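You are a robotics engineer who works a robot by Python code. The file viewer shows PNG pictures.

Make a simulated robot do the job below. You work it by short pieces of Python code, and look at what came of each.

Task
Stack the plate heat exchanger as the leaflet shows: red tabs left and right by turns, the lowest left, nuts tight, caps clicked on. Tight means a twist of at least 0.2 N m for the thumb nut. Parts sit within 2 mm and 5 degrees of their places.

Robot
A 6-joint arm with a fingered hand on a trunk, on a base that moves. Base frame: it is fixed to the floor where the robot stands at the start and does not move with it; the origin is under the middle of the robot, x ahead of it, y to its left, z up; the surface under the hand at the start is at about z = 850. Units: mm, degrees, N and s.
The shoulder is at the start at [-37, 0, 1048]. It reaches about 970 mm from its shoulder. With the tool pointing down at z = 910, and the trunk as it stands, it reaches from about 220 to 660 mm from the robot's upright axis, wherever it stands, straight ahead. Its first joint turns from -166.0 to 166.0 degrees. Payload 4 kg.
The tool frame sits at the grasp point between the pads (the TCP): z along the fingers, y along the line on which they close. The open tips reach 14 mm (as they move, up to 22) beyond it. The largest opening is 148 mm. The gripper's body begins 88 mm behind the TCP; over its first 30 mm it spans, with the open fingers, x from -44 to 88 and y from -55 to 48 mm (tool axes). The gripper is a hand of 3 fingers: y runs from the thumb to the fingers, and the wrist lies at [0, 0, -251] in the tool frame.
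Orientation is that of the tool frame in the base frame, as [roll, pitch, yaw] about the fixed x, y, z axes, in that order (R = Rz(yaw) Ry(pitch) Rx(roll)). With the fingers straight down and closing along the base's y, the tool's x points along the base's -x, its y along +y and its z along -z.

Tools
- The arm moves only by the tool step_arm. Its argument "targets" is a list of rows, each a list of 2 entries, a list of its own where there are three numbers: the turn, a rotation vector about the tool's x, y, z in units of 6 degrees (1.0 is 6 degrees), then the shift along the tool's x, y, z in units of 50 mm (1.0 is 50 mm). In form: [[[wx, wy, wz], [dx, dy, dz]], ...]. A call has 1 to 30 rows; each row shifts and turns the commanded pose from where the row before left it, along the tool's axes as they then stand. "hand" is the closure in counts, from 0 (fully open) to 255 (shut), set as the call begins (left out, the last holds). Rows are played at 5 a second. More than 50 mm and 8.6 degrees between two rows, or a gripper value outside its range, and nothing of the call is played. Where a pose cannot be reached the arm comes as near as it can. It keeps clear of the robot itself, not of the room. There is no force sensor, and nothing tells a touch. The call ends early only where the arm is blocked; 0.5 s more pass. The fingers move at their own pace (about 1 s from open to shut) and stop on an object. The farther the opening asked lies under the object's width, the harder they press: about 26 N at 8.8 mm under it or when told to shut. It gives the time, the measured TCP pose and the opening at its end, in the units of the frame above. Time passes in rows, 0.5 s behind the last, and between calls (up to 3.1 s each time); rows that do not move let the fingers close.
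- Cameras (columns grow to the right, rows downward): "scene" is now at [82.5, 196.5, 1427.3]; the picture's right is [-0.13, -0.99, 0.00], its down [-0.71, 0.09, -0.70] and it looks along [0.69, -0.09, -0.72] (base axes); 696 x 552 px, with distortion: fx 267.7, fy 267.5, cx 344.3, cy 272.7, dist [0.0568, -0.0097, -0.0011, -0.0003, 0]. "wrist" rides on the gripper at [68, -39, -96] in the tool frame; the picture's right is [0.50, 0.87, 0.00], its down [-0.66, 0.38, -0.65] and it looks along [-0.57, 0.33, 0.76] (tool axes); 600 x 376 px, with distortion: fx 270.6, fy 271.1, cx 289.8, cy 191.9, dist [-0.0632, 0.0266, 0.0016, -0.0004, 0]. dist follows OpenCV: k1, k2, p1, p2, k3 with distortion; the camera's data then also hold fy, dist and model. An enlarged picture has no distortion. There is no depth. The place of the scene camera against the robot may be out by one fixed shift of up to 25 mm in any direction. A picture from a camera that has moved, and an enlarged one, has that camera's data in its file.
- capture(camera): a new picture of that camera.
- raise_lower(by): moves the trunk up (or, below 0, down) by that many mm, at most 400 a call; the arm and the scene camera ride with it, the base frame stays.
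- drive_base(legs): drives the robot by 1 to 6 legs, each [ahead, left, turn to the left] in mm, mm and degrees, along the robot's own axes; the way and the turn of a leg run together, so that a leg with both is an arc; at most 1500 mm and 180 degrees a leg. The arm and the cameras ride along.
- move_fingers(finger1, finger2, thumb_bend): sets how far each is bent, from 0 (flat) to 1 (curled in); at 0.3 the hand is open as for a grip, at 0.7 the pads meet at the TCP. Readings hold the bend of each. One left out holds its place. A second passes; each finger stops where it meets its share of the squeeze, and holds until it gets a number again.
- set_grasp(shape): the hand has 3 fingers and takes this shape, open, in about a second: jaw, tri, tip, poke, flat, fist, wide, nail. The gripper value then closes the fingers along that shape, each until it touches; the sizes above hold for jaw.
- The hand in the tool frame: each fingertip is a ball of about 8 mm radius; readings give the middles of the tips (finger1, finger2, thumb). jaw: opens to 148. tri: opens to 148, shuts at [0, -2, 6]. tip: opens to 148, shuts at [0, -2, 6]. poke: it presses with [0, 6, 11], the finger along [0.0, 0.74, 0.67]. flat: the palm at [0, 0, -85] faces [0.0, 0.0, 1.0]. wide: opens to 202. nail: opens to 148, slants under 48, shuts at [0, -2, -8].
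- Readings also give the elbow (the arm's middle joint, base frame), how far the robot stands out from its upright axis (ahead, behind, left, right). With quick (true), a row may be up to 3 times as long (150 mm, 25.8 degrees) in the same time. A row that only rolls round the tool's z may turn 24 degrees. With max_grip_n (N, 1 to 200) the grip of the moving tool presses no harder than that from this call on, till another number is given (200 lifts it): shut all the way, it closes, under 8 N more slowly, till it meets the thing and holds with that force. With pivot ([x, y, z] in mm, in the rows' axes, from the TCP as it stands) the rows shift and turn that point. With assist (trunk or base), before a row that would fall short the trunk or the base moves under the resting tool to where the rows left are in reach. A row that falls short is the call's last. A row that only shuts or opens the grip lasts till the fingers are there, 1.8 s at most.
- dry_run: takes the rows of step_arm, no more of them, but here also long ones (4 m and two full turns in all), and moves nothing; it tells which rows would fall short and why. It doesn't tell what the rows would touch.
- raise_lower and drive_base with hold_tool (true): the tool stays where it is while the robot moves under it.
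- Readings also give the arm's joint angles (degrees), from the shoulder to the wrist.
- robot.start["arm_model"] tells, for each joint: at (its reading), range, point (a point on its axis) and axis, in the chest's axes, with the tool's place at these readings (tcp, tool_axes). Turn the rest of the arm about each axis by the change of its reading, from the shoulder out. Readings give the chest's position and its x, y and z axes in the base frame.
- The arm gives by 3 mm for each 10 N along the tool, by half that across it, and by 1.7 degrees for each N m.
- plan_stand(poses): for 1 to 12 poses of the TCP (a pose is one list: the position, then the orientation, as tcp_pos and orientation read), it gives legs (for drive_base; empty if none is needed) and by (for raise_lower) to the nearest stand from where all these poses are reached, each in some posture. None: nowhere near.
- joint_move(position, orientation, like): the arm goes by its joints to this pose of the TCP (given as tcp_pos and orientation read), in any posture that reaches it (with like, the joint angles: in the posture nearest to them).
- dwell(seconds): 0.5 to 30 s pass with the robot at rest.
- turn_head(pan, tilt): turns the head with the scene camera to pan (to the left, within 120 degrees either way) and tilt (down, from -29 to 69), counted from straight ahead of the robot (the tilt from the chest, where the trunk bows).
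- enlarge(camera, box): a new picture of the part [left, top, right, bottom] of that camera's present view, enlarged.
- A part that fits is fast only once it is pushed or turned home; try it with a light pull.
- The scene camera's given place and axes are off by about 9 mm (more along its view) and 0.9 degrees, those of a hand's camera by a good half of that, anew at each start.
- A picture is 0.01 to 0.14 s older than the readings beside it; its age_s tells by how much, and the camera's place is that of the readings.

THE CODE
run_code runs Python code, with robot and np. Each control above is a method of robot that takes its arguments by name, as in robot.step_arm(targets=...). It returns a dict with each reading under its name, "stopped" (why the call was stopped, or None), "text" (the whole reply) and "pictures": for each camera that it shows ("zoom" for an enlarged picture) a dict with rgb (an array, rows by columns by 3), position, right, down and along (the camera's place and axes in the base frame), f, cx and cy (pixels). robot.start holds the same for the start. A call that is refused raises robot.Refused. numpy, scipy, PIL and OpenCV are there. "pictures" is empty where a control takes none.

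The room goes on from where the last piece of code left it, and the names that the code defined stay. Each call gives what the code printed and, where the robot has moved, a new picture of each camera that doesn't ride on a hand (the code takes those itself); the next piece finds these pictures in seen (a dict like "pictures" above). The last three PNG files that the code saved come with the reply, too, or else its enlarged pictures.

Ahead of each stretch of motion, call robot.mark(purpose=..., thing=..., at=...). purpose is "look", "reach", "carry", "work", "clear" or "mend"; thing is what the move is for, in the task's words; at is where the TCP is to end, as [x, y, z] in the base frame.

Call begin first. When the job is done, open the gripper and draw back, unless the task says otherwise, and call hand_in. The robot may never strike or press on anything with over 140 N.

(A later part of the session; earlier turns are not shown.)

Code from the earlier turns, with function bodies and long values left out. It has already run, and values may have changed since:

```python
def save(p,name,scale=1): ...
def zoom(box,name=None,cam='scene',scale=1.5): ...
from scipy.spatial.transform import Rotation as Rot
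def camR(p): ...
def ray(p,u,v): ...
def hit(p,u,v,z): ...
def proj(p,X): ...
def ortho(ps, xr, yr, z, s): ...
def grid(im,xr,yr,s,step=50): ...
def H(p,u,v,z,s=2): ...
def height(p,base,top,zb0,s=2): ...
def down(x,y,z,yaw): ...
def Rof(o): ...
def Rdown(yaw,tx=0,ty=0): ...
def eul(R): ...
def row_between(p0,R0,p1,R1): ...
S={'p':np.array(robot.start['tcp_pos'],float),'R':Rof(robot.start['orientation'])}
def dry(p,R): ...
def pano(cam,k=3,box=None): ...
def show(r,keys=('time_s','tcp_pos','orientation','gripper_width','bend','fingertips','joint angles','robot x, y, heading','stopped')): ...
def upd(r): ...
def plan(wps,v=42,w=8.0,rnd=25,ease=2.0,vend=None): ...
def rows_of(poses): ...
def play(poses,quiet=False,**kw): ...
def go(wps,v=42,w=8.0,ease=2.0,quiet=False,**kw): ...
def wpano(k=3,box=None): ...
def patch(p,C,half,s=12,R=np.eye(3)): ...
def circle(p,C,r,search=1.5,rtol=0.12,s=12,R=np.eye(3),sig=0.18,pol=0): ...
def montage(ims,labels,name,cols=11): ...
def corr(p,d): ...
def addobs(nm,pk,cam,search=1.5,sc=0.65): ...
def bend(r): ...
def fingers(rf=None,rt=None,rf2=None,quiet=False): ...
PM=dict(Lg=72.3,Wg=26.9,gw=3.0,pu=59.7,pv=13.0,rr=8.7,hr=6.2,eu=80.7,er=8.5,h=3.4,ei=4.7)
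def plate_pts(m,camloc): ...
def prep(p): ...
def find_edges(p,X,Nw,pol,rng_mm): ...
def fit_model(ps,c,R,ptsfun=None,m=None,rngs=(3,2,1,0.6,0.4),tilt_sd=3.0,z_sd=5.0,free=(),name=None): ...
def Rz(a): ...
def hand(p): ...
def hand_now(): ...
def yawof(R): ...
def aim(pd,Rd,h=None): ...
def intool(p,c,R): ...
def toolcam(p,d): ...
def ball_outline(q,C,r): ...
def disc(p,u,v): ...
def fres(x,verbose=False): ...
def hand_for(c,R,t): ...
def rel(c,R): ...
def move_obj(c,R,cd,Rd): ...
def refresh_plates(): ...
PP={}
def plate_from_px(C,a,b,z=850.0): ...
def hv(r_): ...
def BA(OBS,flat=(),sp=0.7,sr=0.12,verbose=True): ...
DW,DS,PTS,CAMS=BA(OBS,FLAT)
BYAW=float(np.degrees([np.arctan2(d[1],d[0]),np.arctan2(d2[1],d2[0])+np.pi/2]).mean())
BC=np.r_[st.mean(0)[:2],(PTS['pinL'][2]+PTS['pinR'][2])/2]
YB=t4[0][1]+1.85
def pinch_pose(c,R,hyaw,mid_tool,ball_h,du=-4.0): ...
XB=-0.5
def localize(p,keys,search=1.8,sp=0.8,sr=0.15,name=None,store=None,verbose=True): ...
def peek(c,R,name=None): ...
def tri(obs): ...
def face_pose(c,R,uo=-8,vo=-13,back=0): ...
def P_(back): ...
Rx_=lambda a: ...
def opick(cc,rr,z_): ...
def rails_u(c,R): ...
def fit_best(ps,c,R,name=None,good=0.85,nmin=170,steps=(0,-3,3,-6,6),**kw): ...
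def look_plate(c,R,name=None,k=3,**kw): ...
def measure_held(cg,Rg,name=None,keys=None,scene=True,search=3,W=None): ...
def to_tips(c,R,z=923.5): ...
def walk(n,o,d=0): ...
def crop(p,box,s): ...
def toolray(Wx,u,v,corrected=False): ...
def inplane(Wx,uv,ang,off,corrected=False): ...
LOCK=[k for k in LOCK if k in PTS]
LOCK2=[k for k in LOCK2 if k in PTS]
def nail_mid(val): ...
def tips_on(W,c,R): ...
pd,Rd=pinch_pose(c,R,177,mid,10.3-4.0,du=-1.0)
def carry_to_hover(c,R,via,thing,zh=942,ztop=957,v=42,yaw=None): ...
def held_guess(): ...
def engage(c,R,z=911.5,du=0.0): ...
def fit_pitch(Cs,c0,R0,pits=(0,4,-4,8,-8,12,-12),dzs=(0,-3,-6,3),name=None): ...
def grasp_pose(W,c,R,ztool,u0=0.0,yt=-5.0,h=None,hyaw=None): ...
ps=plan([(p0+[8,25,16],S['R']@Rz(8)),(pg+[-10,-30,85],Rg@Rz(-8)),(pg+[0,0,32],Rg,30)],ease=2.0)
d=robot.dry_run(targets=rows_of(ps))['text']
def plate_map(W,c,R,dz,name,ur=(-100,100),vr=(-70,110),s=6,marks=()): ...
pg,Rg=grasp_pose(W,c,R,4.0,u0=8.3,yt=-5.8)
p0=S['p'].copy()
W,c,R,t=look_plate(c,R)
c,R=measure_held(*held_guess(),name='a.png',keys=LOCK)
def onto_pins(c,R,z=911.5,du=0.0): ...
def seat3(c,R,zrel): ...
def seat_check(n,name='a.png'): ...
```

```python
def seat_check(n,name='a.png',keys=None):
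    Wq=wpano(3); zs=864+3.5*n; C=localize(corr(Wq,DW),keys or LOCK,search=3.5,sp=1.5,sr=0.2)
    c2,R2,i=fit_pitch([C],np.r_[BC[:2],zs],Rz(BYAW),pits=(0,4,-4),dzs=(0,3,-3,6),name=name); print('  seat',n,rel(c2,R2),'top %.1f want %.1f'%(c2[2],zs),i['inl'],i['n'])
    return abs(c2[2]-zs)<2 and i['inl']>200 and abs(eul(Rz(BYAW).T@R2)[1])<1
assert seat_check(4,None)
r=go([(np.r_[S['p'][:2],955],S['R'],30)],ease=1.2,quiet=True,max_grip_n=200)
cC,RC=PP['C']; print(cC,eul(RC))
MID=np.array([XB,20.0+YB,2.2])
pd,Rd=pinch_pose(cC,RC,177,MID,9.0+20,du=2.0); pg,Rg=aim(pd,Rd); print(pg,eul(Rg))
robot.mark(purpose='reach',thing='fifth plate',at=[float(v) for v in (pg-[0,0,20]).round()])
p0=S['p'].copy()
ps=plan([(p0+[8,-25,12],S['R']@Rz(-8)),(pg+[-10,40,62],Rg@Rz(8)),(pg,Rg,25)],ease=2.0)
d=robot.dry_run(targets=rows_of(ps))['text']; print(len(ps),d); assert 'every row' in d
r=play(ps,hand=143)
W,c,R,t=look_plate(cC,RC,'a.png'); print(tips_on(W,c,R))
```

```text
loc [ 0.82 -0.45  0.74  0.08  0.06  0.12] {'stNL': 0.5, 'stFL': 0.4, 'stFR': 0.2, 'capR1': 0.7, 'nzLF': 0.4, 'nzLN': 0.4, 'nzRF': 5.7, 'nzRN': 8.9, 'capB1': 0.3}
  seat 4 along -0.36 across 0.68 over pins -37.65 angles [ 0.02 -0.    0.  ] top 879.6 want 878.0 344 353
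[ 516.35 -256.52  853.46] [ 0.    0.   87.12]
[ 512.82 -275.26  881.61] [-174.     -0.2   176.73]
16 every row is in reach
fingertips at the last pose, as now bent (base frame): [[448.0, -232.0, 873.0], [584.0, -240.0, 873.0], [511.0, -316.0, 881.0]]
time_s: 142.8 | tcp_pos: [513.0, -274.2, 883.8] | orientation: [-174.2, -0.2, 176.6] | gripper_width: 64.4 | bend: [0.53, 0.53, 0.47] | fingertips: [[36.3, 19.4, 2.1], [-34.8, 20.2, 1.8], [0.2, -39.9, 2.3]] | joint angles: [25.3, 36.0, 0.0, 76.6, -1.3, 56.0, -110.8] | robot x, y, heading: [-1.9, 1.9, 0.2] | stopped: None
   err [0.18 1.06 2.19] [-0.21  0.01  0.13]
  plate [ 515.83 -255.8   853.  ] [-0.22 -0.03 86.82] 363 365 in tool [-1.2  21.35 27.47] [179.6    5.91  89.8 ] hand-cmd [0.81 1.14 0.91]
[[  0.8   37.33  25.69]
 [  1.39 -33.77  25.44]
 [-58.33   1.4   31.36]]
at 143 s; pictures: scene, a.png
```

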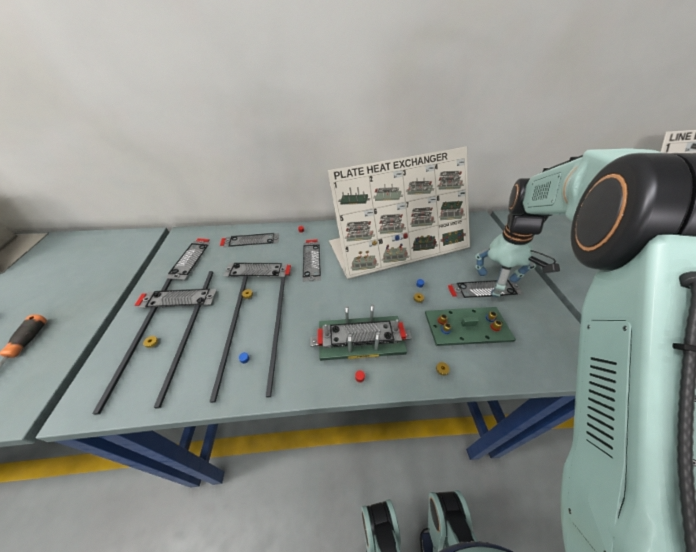

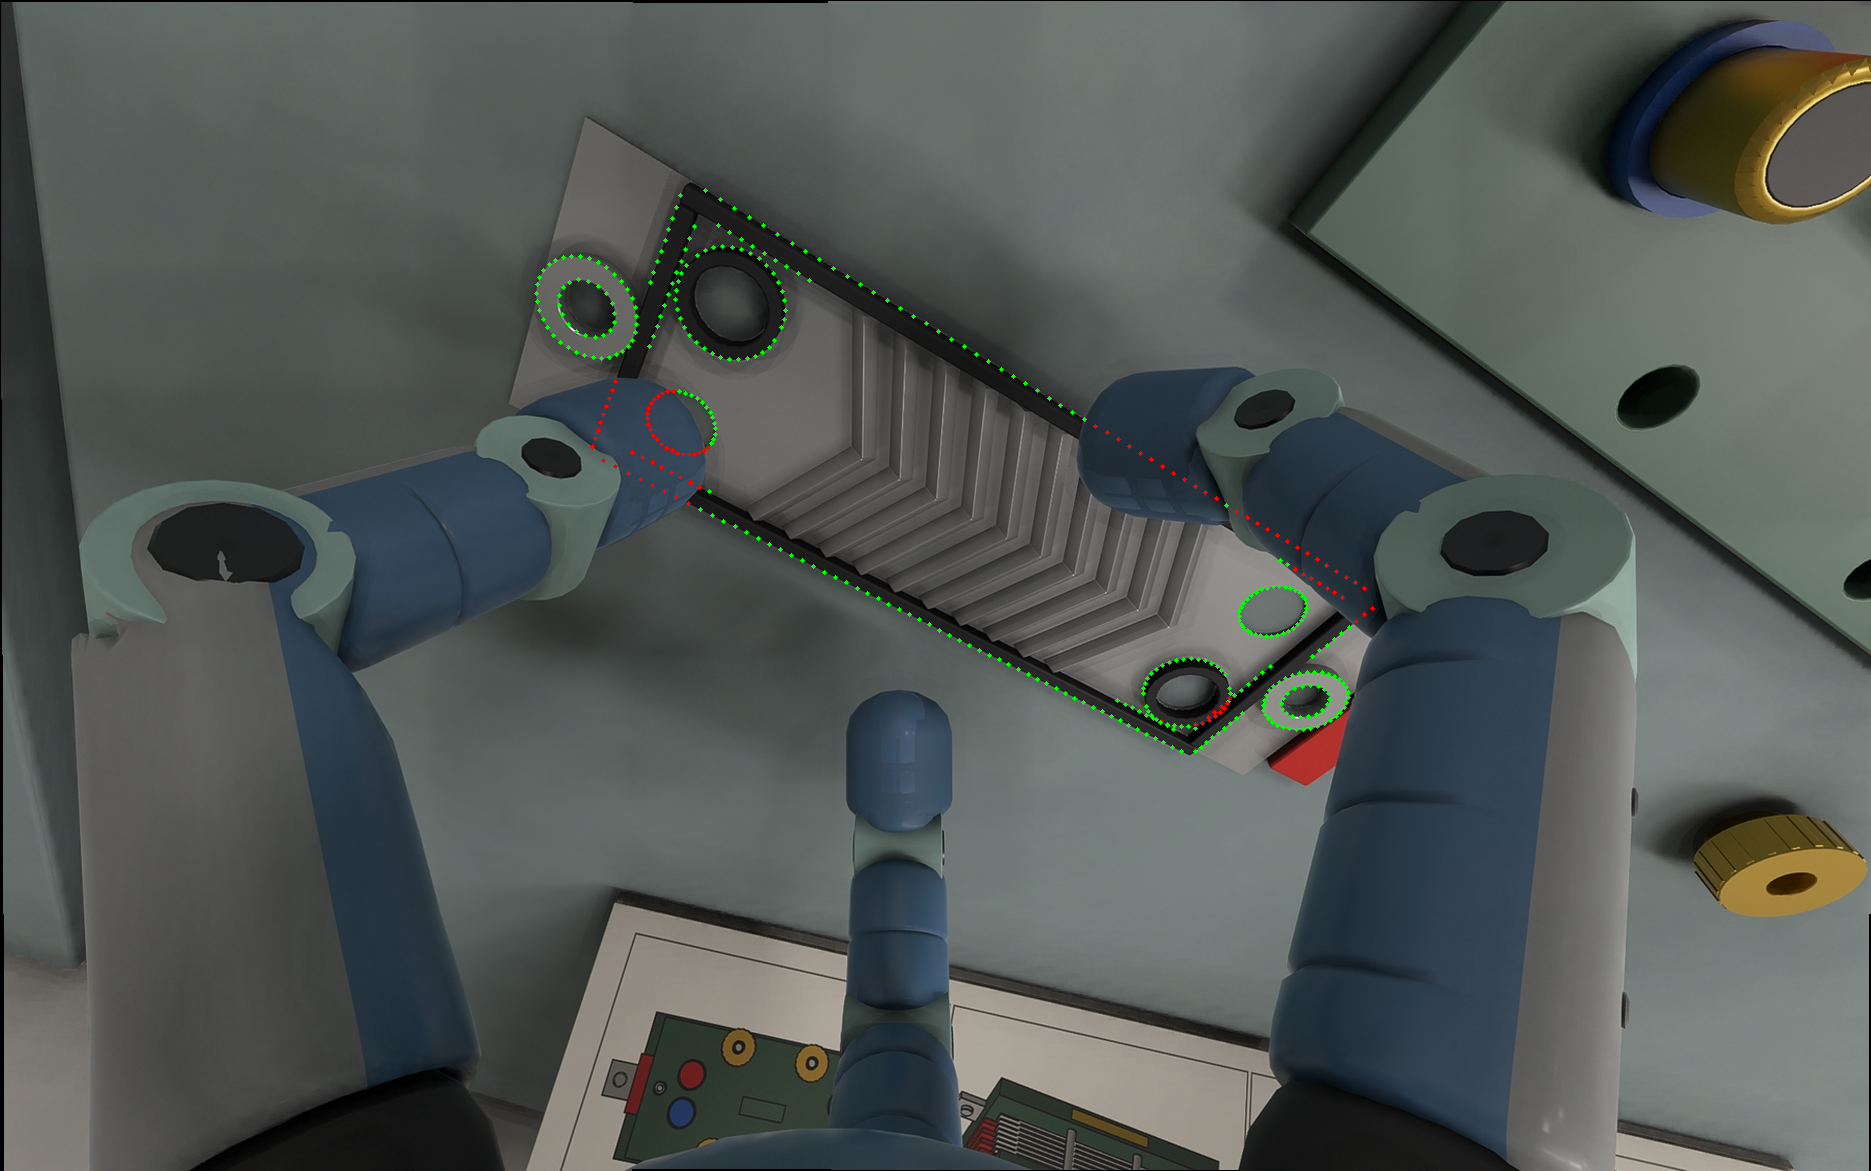

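```python
SC4=pano('scene',6,[300,285,525,385]); WC5=W
def nail_pick(W,c,R,hyaw,thing,du=2.0):
    pd,Rd=pinch_pose(c,R,hyaw,MID,10.3-4.0,du=du); pg,Rg=aim(pd,Rd,hand(W)); print(pg-S['p'])
    go([(pg+[0,0,8],Rg,12),(pg,Rg,4)],ease=1.2,quiet=True)
    W,c,R,t=look_plate(c,R); T=tips_on(W,c,R); print(T)
    assert T[:2,2].max()<8 and abs(T[:2,1]).min()>31
    p0=S['p'].copy(); R0=S['R']
    play([(p0+[0,0,-z_],R0) for z_ in(1,2,3,3,3,3)],hand=170,max_grip_n=12)
    W,c,R,t=look_plate(c,R); T=tips_on(W,c,R); print(T)
    assert T[:2,2].max()<8.5 and abs(T[0,1]-T[1,1])>60
    robot.mark(purpose='carry',thing=thing,at=[407,100,890])
    go([(S['p']+[0,0,15],S['R'],6)],ease=1.0)
    W,c,R,t=look_plate(c+[0,0,14],R,'a.png',tilt_sd=8); print(tips_on(W,c,R)); S['t']=t
    return W,c,R,t
W,c,R,t=nail_pick(W,c,R,177,'fifth plate')
save(SC4,'b.png')
```

```text
[  0.71   0.4  -22.36]
  plate [ 515.11 -256.21  853.38] [-0.25 -0.06 86.91] 326 335 in tool [ 0.46 18.31  7.97] [179.7    6.35  90.32] hand-cmd [1.22 1.33 4.04]
[[  1.54  35.81   5.92]
 [  3.17 -35.28   6.67]
 [-57.22  -0.65  12.07]]
time_s: 145.8 | tcp_pos: [514.8, -274.8, 856.3] | orientation: [-173.5, -0.2, 177.0] | gripper_width: 53.3 | bend: [0.58, 0.58, 0.52] | fingertips: [[32.6, 14.1, -5.0], [-31.6, 14.0, -4.3], [-0.2, -30.3, -3.3]] | joint angles: [24.8, 38.0, 0.0, 77.6, -2.2, 52.9, -110.2] | robot x, y, heading: [-1.9, 1.9, 0.2] | stopped: None
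   err [1.27 0.07 0.05] [ 0.37  0.14 -0.09]
  plate [ 514.74 -262.21  855.59] [-0.35 -0.25 86.72] 324 336 in tool [-0.72 13.8   1.61] [179.53   6.68  90.4 ] hand-cmd [-0.18 -0.82  2.48]
[[  0.83  33.27   6.83]
 [  1.1  -30.92   5.57]
 [-43.23   0.13  10.  ]]
time_s: 147.1 | tcp_pos: [514.3, -274.4, 873.9] | orientation: [-173.5, -0.2, 177.0] | gripper_width: 53.6 | bend: [0.58, 0.58, 0.51] | fingertips: [[32.7, 15.2, -4.7], [-31.6, 14.0, -4.3], [0.7, -31.6, -2.3]] | joint angles: [24.9, 36.7, 0.0, 77.1, -2.1, 54.6, -110.5] | robot x, y, heading: [-1.9, 1.9, 0.2] | stopped: None
   err [0.77 0.47 2.65] [ 0.37  0.14 -0.09]
  plate [ 515.26 -260.34  869.89] [-0.04 -1.07 86.28] 321 333 in tool [-0.56 14.39  1.59] [179.86   7.4   90.85] hand-cmd [0.48 0.44 1.8 ]
[[  1.12  33.25   6.27]
 [  0.83 -31.06   5.75]
 [-45.12   0.55   9.78]]
at 147 s; pictures: scene, a.png, b.png
```

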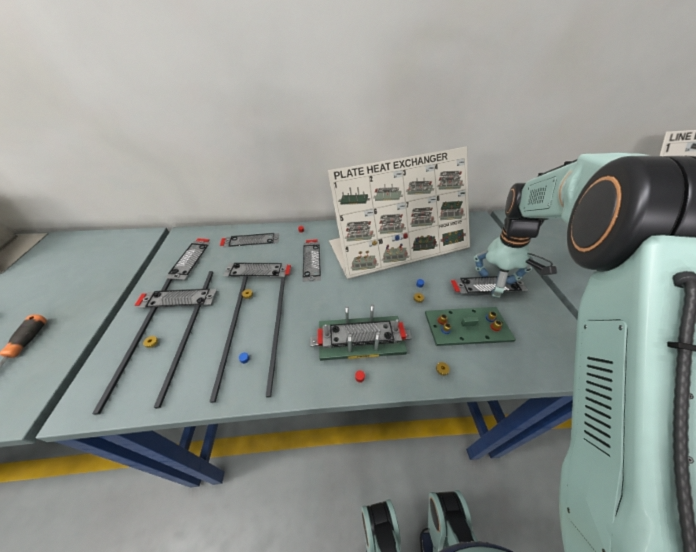

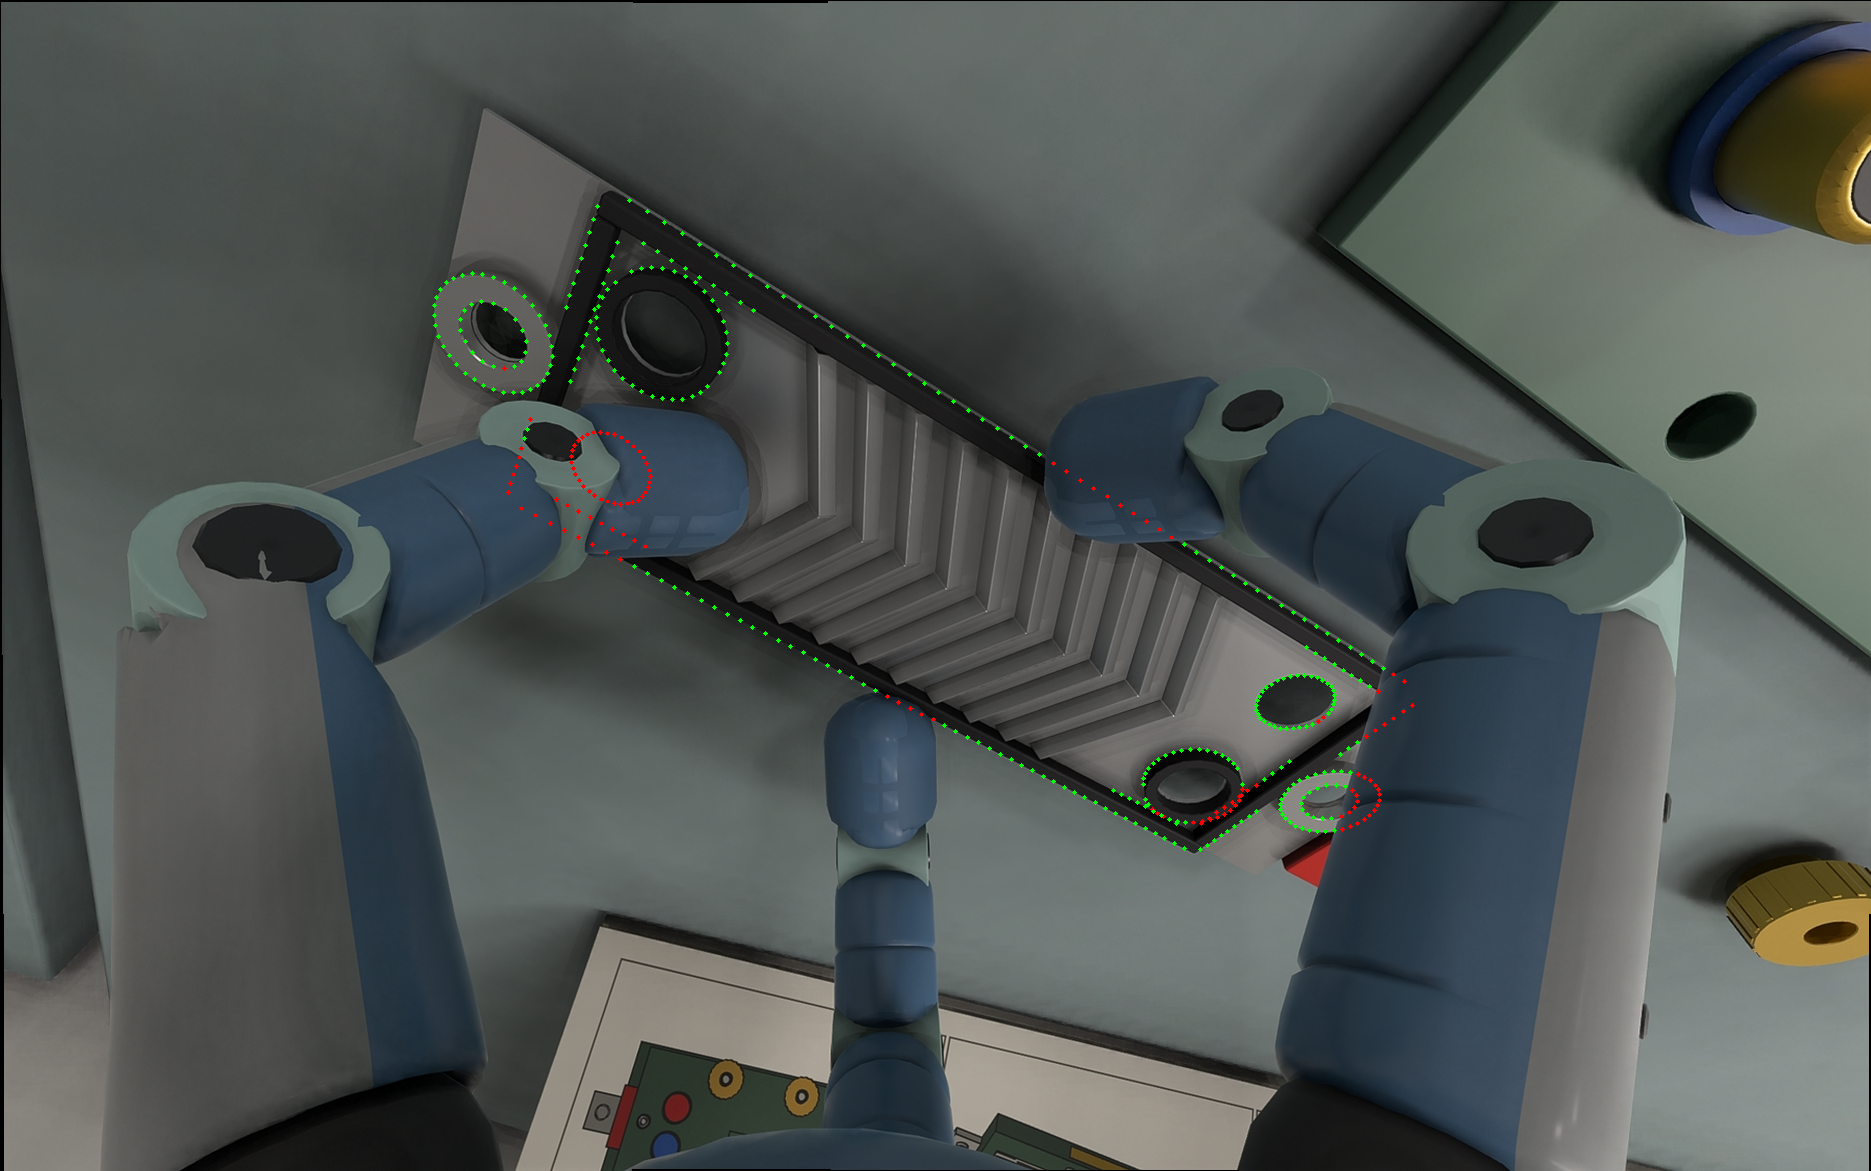

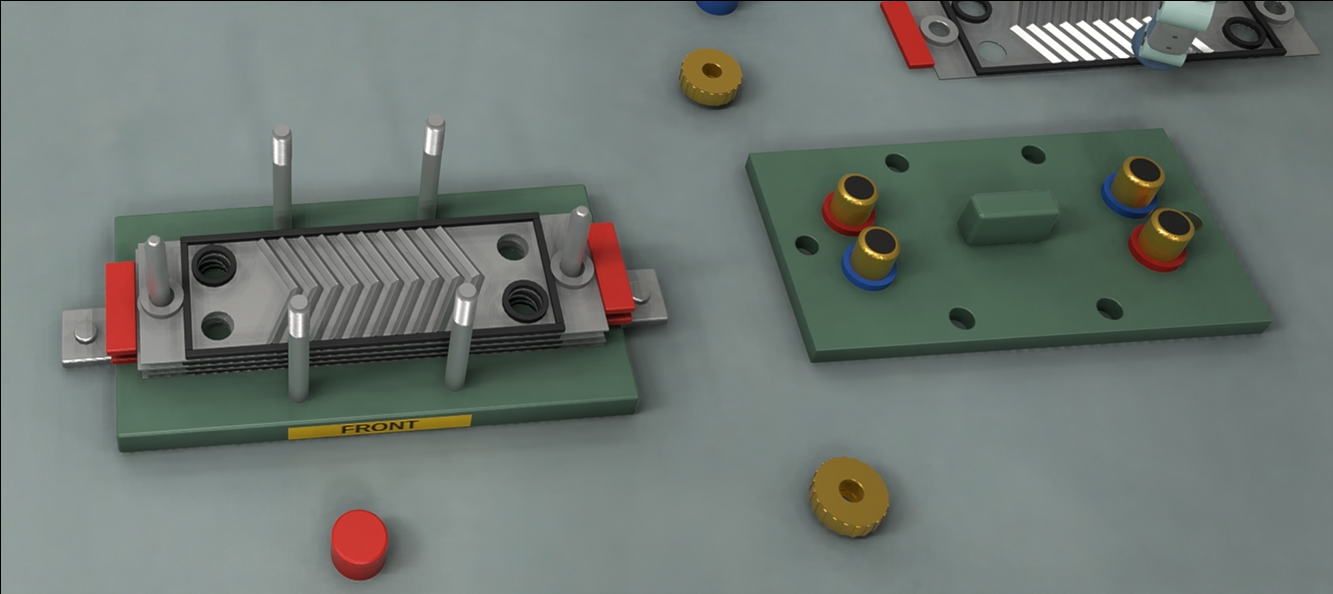

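```python
for k in('e2L','e4L','e4R'): PTS.pop(k,None)
LOCK=[k for k in LOCK if k in PTS]; LOCK2=[k for k in LOCK2 if k in PTS]
r=carry_to_hover(c,R,[],'fifth plate',v=36)
c,R=measure_held(*held_guess(),name='a.png',keys=LOCK2); assert S['ok']
r=to_tips(c,R)
c,R=measure_held(*held_guess(),name='a.png',keys=LOCK2); print(S['ok'])
```

```text
time_s: 151.0 | tcp_pos: [406.7, 102.5, 944.4] | orientation: [-172.7, 0.1, 177.4] | gripper_width: 52.0 | bend: [0.58, 0.58, 0.43] | fingertips: [[32.7, 15.2, -4.7], [-31.3, 14.8, -4.9], [-0.2, -34.3, -1.1]] | joint angles: [-18.0, 11.8, 0.0, 107.7, -12.4, 53.8, -62.0] | robot x, y, heading: [-1.9, 1.9, 0.2] | stopped: None
   err [0.77 0.58 0.76] [ 0.11 -0.21  0.01]
  loc [-2.16  0.58  1.51  0.16 -0.1   0.07] {'stNR': 0.1, 'stFR': 0.4, 'stFL': 8.2, 'capR1': 0.6, 'nut1': 0.5, 'e3N': 0.3, 'capB2': 0.5}
  wrist: along -2.29 across -1.23 over pins 23.00 angles [-0.45 -0.03  0.45] 317 340 in tool [-0.65 13.52  1.51] [179.54   7.34  90.2 ]
  scene: along -2.23 across -1.23 over pins 23.01 angles [-0.43 -0.02  0.49] 342 350
time_s: 152.3 | tcp_pos: [405.8, 105.4, 927.5] | orientation: [-172.9, -0.4, 176.9] | gripper_width: 51.5 | bend: [0.58, 0.59, 0.42] | fingertips: [[32.3, 13.8, -5.3], [-32.3, 14.0, -6.2], [-0.4, -32.9, -2.1]] | joint angles: [-18.1, 13.5, 0.0, 108.2, -12.4, 52.2, -61.1] | robot x, y, heading: [-1.9, 1.9, 0.2] | stopped: None
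   err [1.04 1.11 0.58] [-0.12 -0.15  0.06]
  loc [-0.84  1.51  0.13  0.21  0.08  0.08] {'stNR': 0.2, 'stFR': 0.3, 'stFL': 0.2, 'capR1': 0.4, 'nut1': 0.4, 'e3N': 0.2, 'capB2': 0.4}
  wrist: along -1.09 across -0.14 over pins 7.21 angles [-0.07  0.09 -0.6 ] 321 346 in tool [-0.61 12.13  1.36] [179.49   7.11  90.74]
  scene: along -0.99 across -0.26 over pins 7.21 angles [-0.05  0.09 -0.54] 333 351
True
at 152 s; pictures: scene, a.png
```

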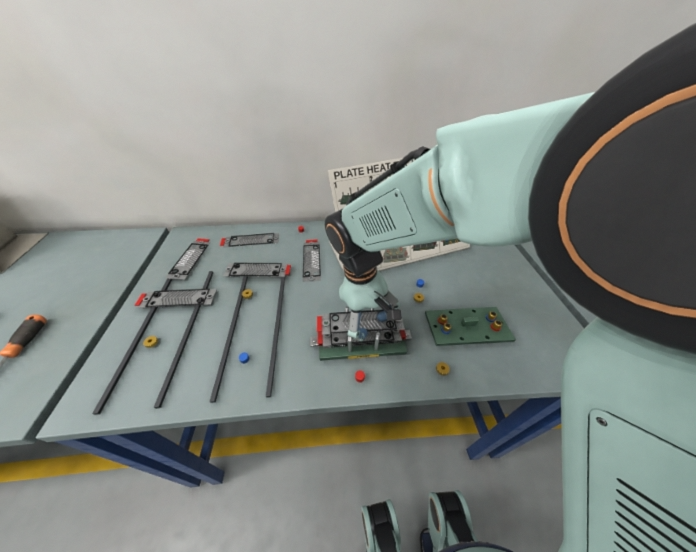

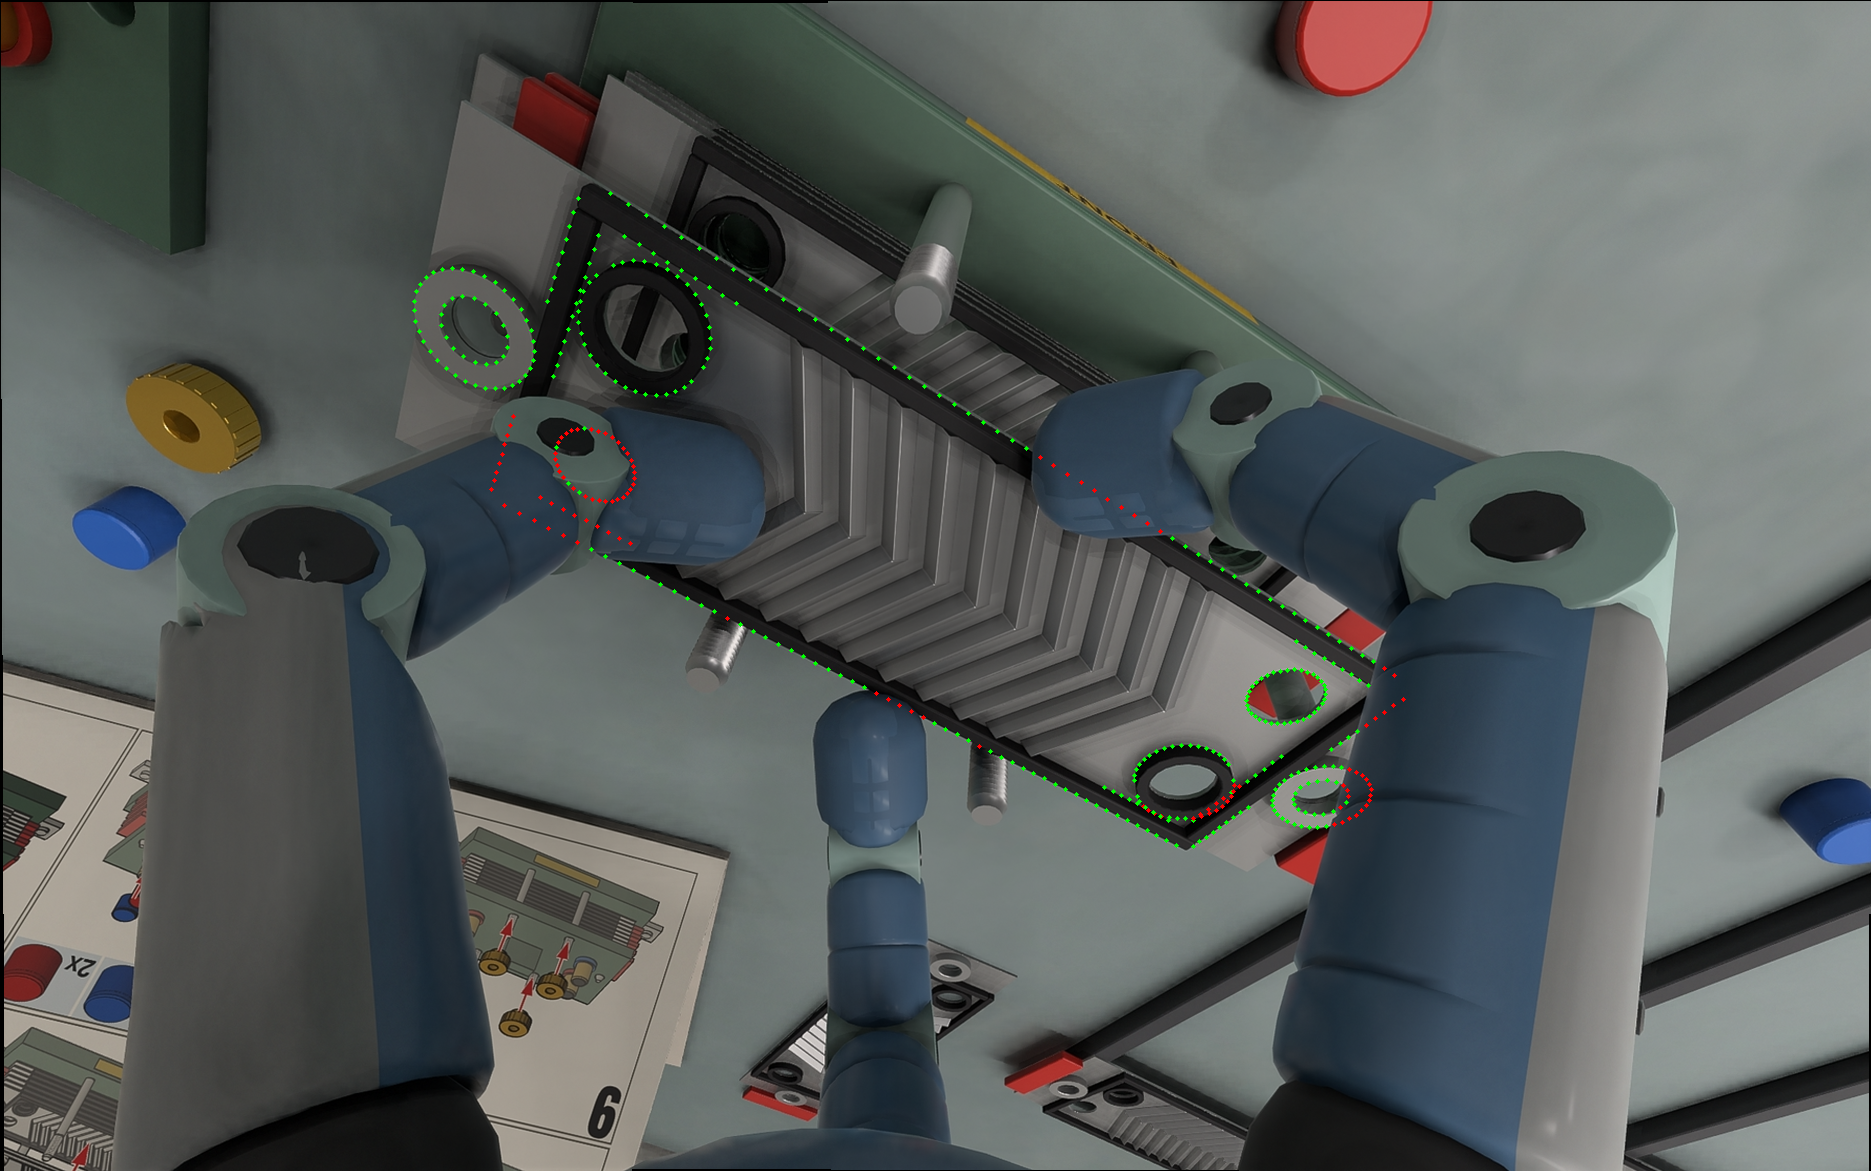

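```python
def peek(c,R,name=None):
    W=wpano(3); h=hand(W); t=S['t']; c2,R2,i=fit_pitch([corr(W,DW)],h[0]+h[1]@t[0],h[1]@t[1],name=name,pits=(0,3,-3,6,-6),dzs=(0,2.5,-2.5)); t2=intool(W,c2,R2)
    print('  peek:',rel(c2,R2),'top z',round(c2[2],1),i['inl'],'in tool',t2[0],eul(t2[1])); return c2,R2,t2,i
r=engage(c,R,z=910.5,du=-0.6)
c2,R2,t2,i=peek(c,R,'a.png')
```

```text
time_s: 153.6 | tcp_pos: [404.7, 105.2, 913.1] | orientation: [-172.8, -0.5, 177.4] | gripper_width: 50.4 | bend: [0.58, 0.58, 0.5] | fingertips: [[32.5, 14.8, -6.2], [-32.8, 14.3, -7.4], [0.1, -32.1, -5.7]] | joint angles: [-18.1, 14.7, 0.0, 109.2, -12.8, 50.0, -61.0] | robot x, y, heading: [-1.9, 1.9, 0.2] | stopped: None
   err [-0.07  0.45  0.14] [ 0.06 -0.1   0.16]
  peek: along -0.76 across 1.78 over pins -7.50 angles [ 0.04 -5.85  0.4 ] top z 909.7 282 in tool [-0.77 12.27  1.48] [179.56  13.08  90.26]
at 154 s; pictures: scene, a.png
```

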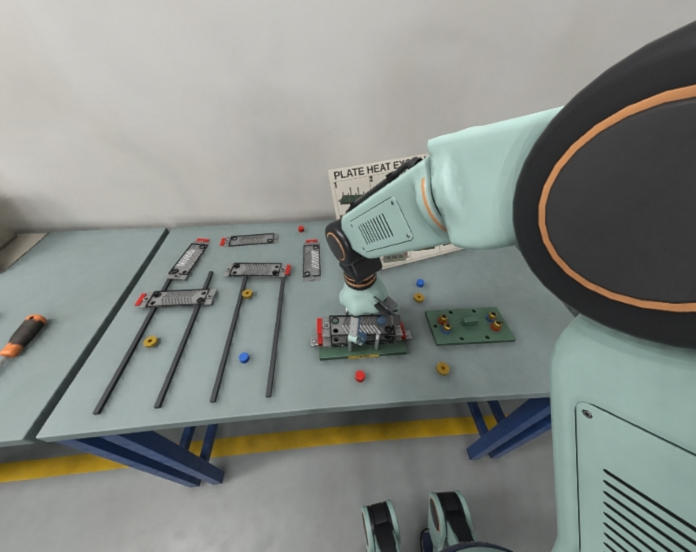

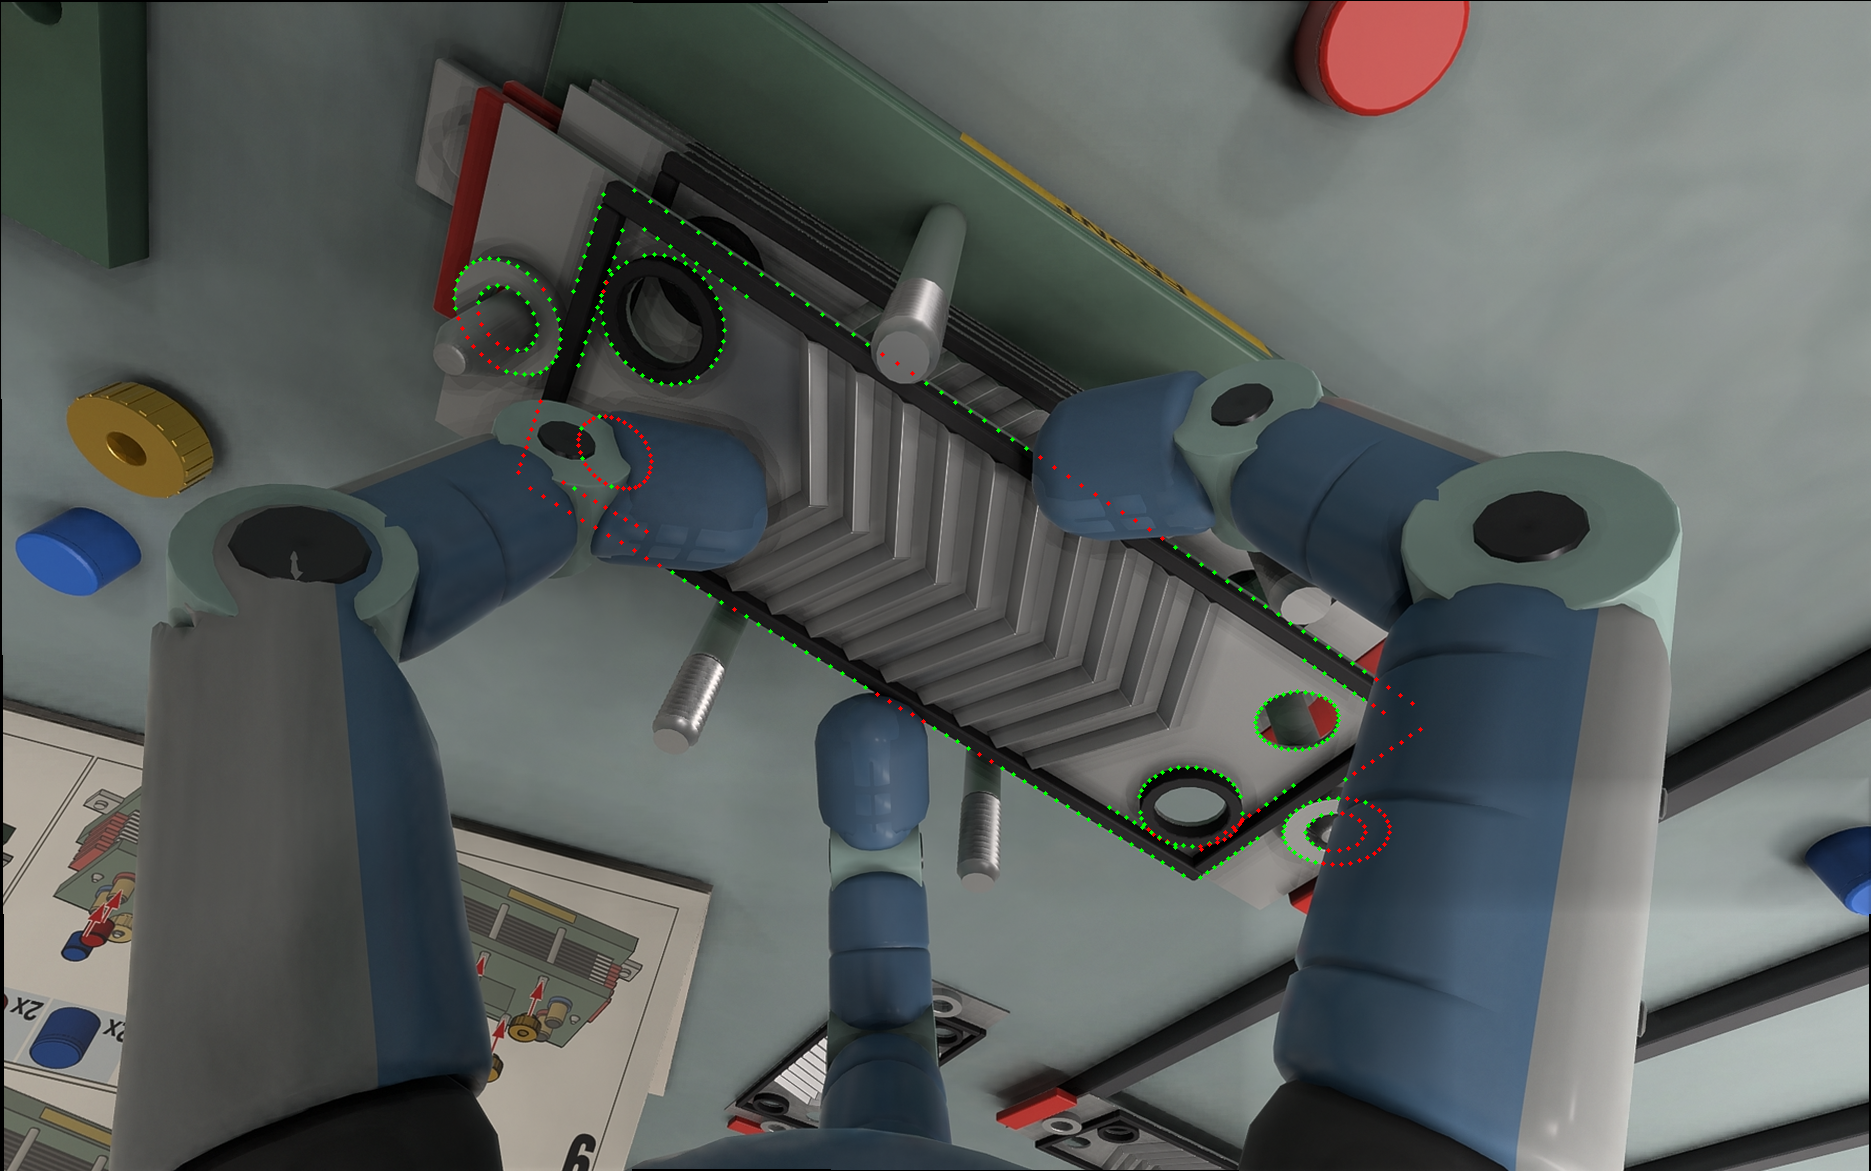

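```python
def eyelets(c,R):
    for s,k in((1,'pinL'),(-1,'pinR')):
        u=R[:,0]*np.sign(R[:,0]@Rz(BYAW)[:,0]); e=c+s*PM['eu']*u; print('   ',k,'eyelet-pin',((e-PTS[k])@Rz(BYAW)).round(2))
c3,R3=measure_held(c2,R2,name='a.png',keys=LOCK2); eyelets(c3,R3); print(tips_on(S['W'],c2,R2))
zb=zoom([305,300,385,363],'b.png',scale=2)
```

```text
loc [-0.59  0.69  0.42  0.02  0.01  0.11] {'stNR': 0.1, 'stFR': 0.2, 'stFL': 0.1, 'capR1': 0.2, 'nut1': 0.2, 'e3N': 0.3}
  wrist: along -0.86 across 0.83 over pins -7.39 angles [ 0.08 -5.9   0.31] 281 305 in tool [-0.78 12.27  1.48] [179.56  13.08  90.26]
  scene: along -0.24 across 0.71 over pins -7.39 angles [ 0.1  -5.88  0.4 ] 341 361
    pinL eyelet-pin [-1.46  1.16  0.82]
    pinR eyelet-pin [ -0.56   0.23 -15.6 ]
[[  4.05  33.23   7.2 ]
 [  4.13 -32.08   7.91]
 [-41.6    0.54  17.04]]
at 154 s; pictures: a.png, b.png
```

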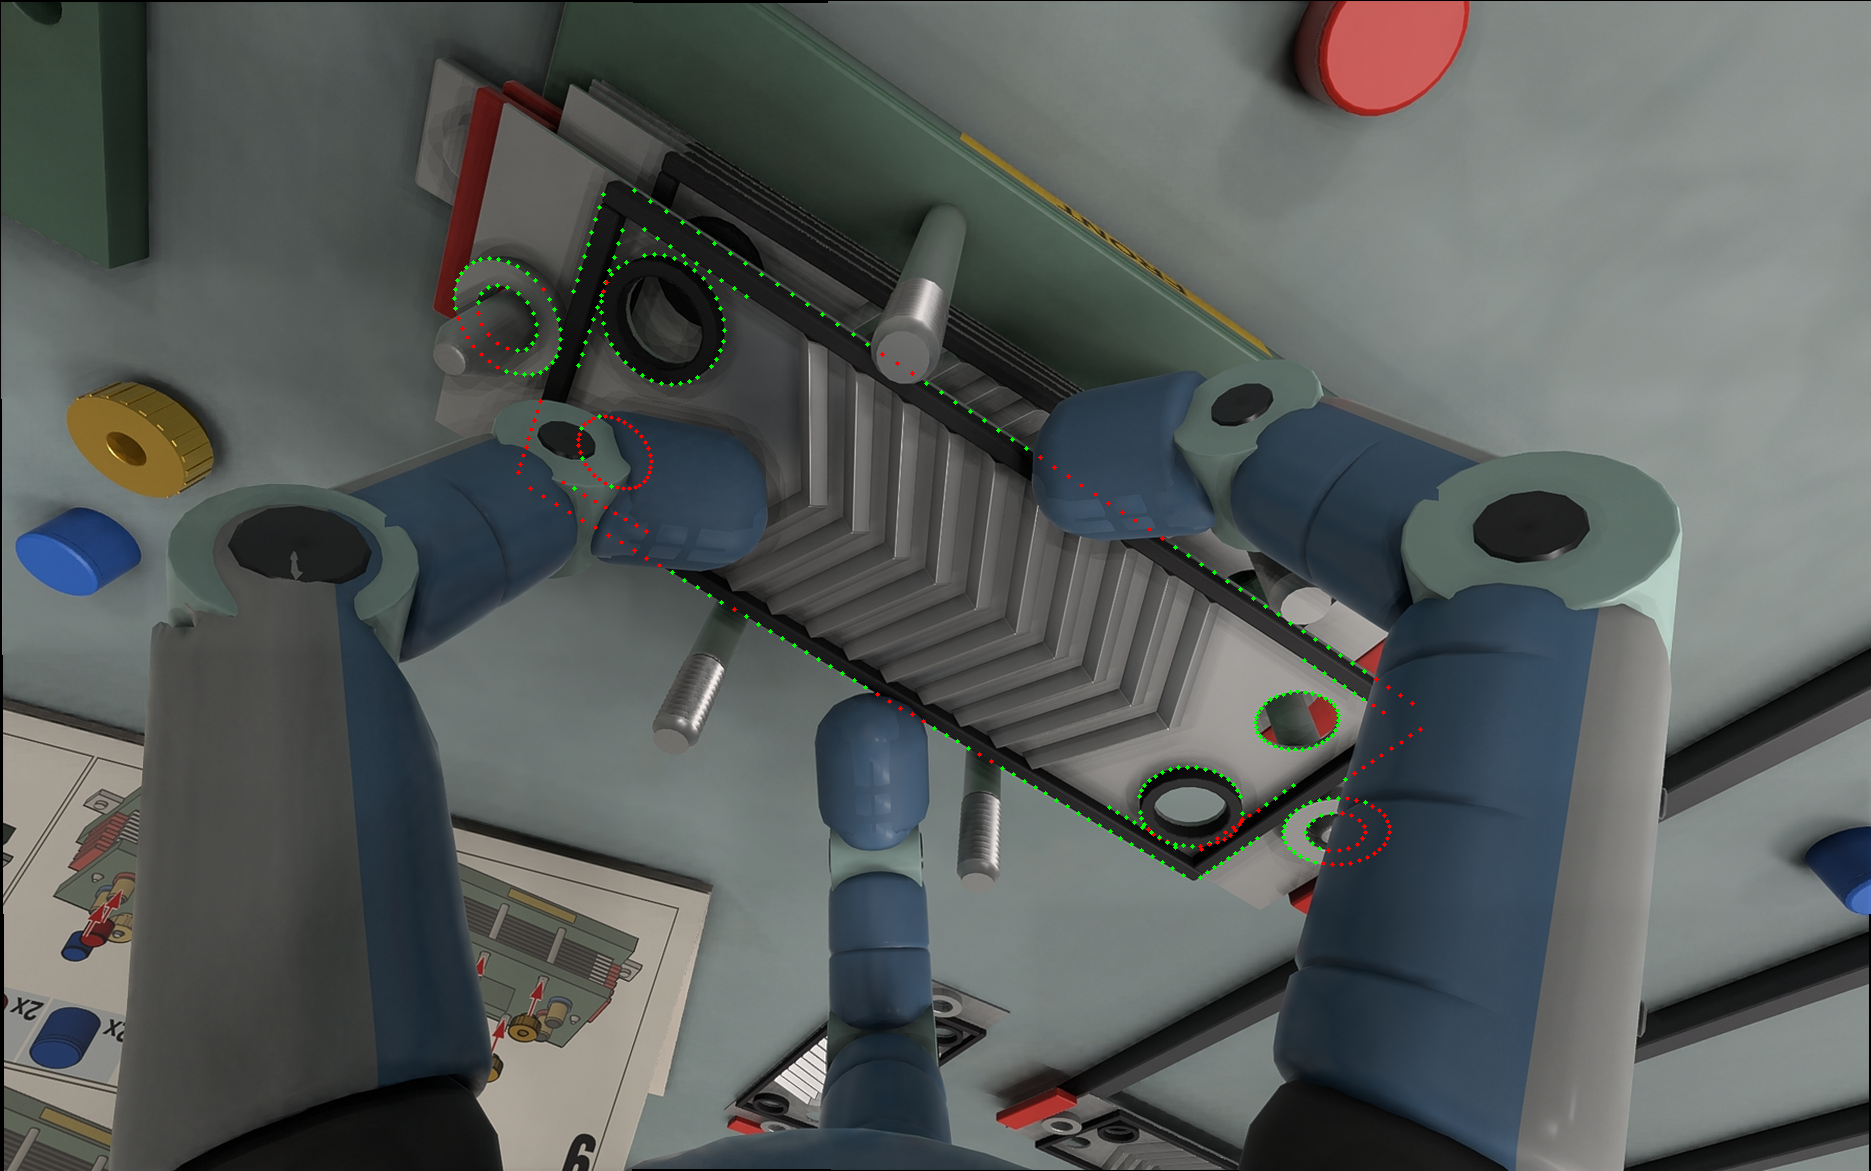

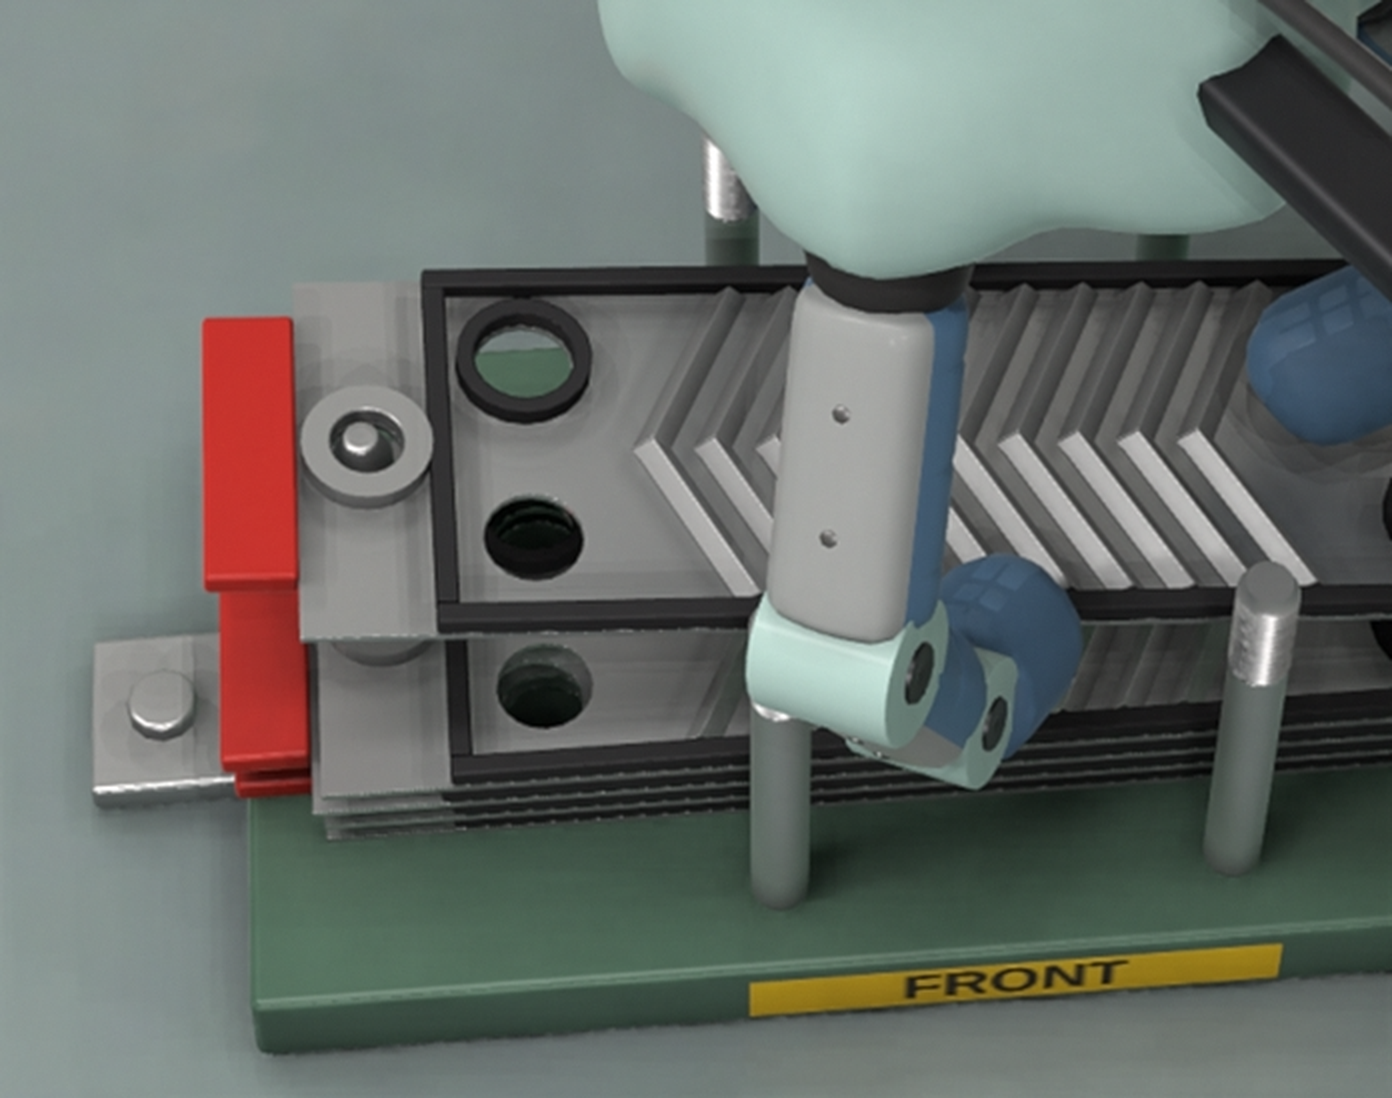

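```python
robot.mark(purpose='mend',thing='fifth plate',at=[406,106,912])
Rb=Rz(BYAW); p0=S['p'].copy(); R0=S['R'].copy()
cd=c3+Rb@[0.9,-0.8,0.5]
p1,R1=move_obj(c3,R3,cd,Rz(BYAW)@Rot.from_rotvec([0,-5.9,0],degrees=True).as_matrix())
p2,R2c=move_obj(c3,R3,np.r_[BC[:2],909.5],Rz(BYAW))
print(p1-p0,p2-p0,eul(R2c))
r=go([(p1,R1,1.0),(p2,R2c,2)],w=2.0,ease=1.0)
c2,R2,t2,i=peek(c,R); c3,R3=measure_held(c2,R2,name='a.png',keys=LOCK2); eyelets(c3,R3); print(tips_on(S['W'],c2,R2))
```

```text
[0.79 0.86 0.5 ] [0.84 1.2  0.76] [-166.96   -0.59  177.17]
time_s: 155.2 | tcp_pos: [406.9, 106.6, 912.6] | orientation: [-166.9, -0.4, 177.2] | gripper_width: 49.5 | bend: [0.6, 0.6, 0.49] | fingertips: [[27.9, 16.6, -6.9], [-27.8, 16.0, -6.7], [-0.4, -32.1, -6.6]] | joint angles: [-21.1, 16.5, 0.0, 107.1, -19.2, 54.1, -53.9] | robot x, y, heading: [-1.9, 1.9, 0.2] | stopped: None
   err [ 1.3   0.65 -1.11] [ 0.06 -0.19  0.01]
  peek: along 0.40 across 1.96 over pins -7.58 angles [ 2.45 -3.64  0.83] top z 909.7 51 in tool [ 0.6  11.3   1.17] [-178.1    16.7    89.46]
  ** weak fit 96 128
  loc [-1.85  0.82  0.21  0.02  0.11 -0.01] {'stNR': 0.1, 'stFR': 0.1, 'stFL': 0.1, 'capR1': 0.1, 'nut1': 0.2, 'e3N': 0.2}
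  wrist: along 0.94 across 7.40 over pins -11.48 angles [ 6.53 -0.6   0.25] 97 127 in tool [ 7.38 13.78  5.33] [-174.     13.65   90.13]
  scene: along 0.05 across 7.83 over pins -11.48 angles [ 6.53 -0.6  -0.18] 119 168
    pinL eyelet-pin [  0.76   7.66 -10.73]
    pinR eyelet-pin [  0.82   6.88 -12.23]
[[  7.64  27.44   5.22]
 [  6.5  -28.22   7.2 ]
 [-39.35   0.07  19.92]]
at 155 s; pictures: scene, a.png
```

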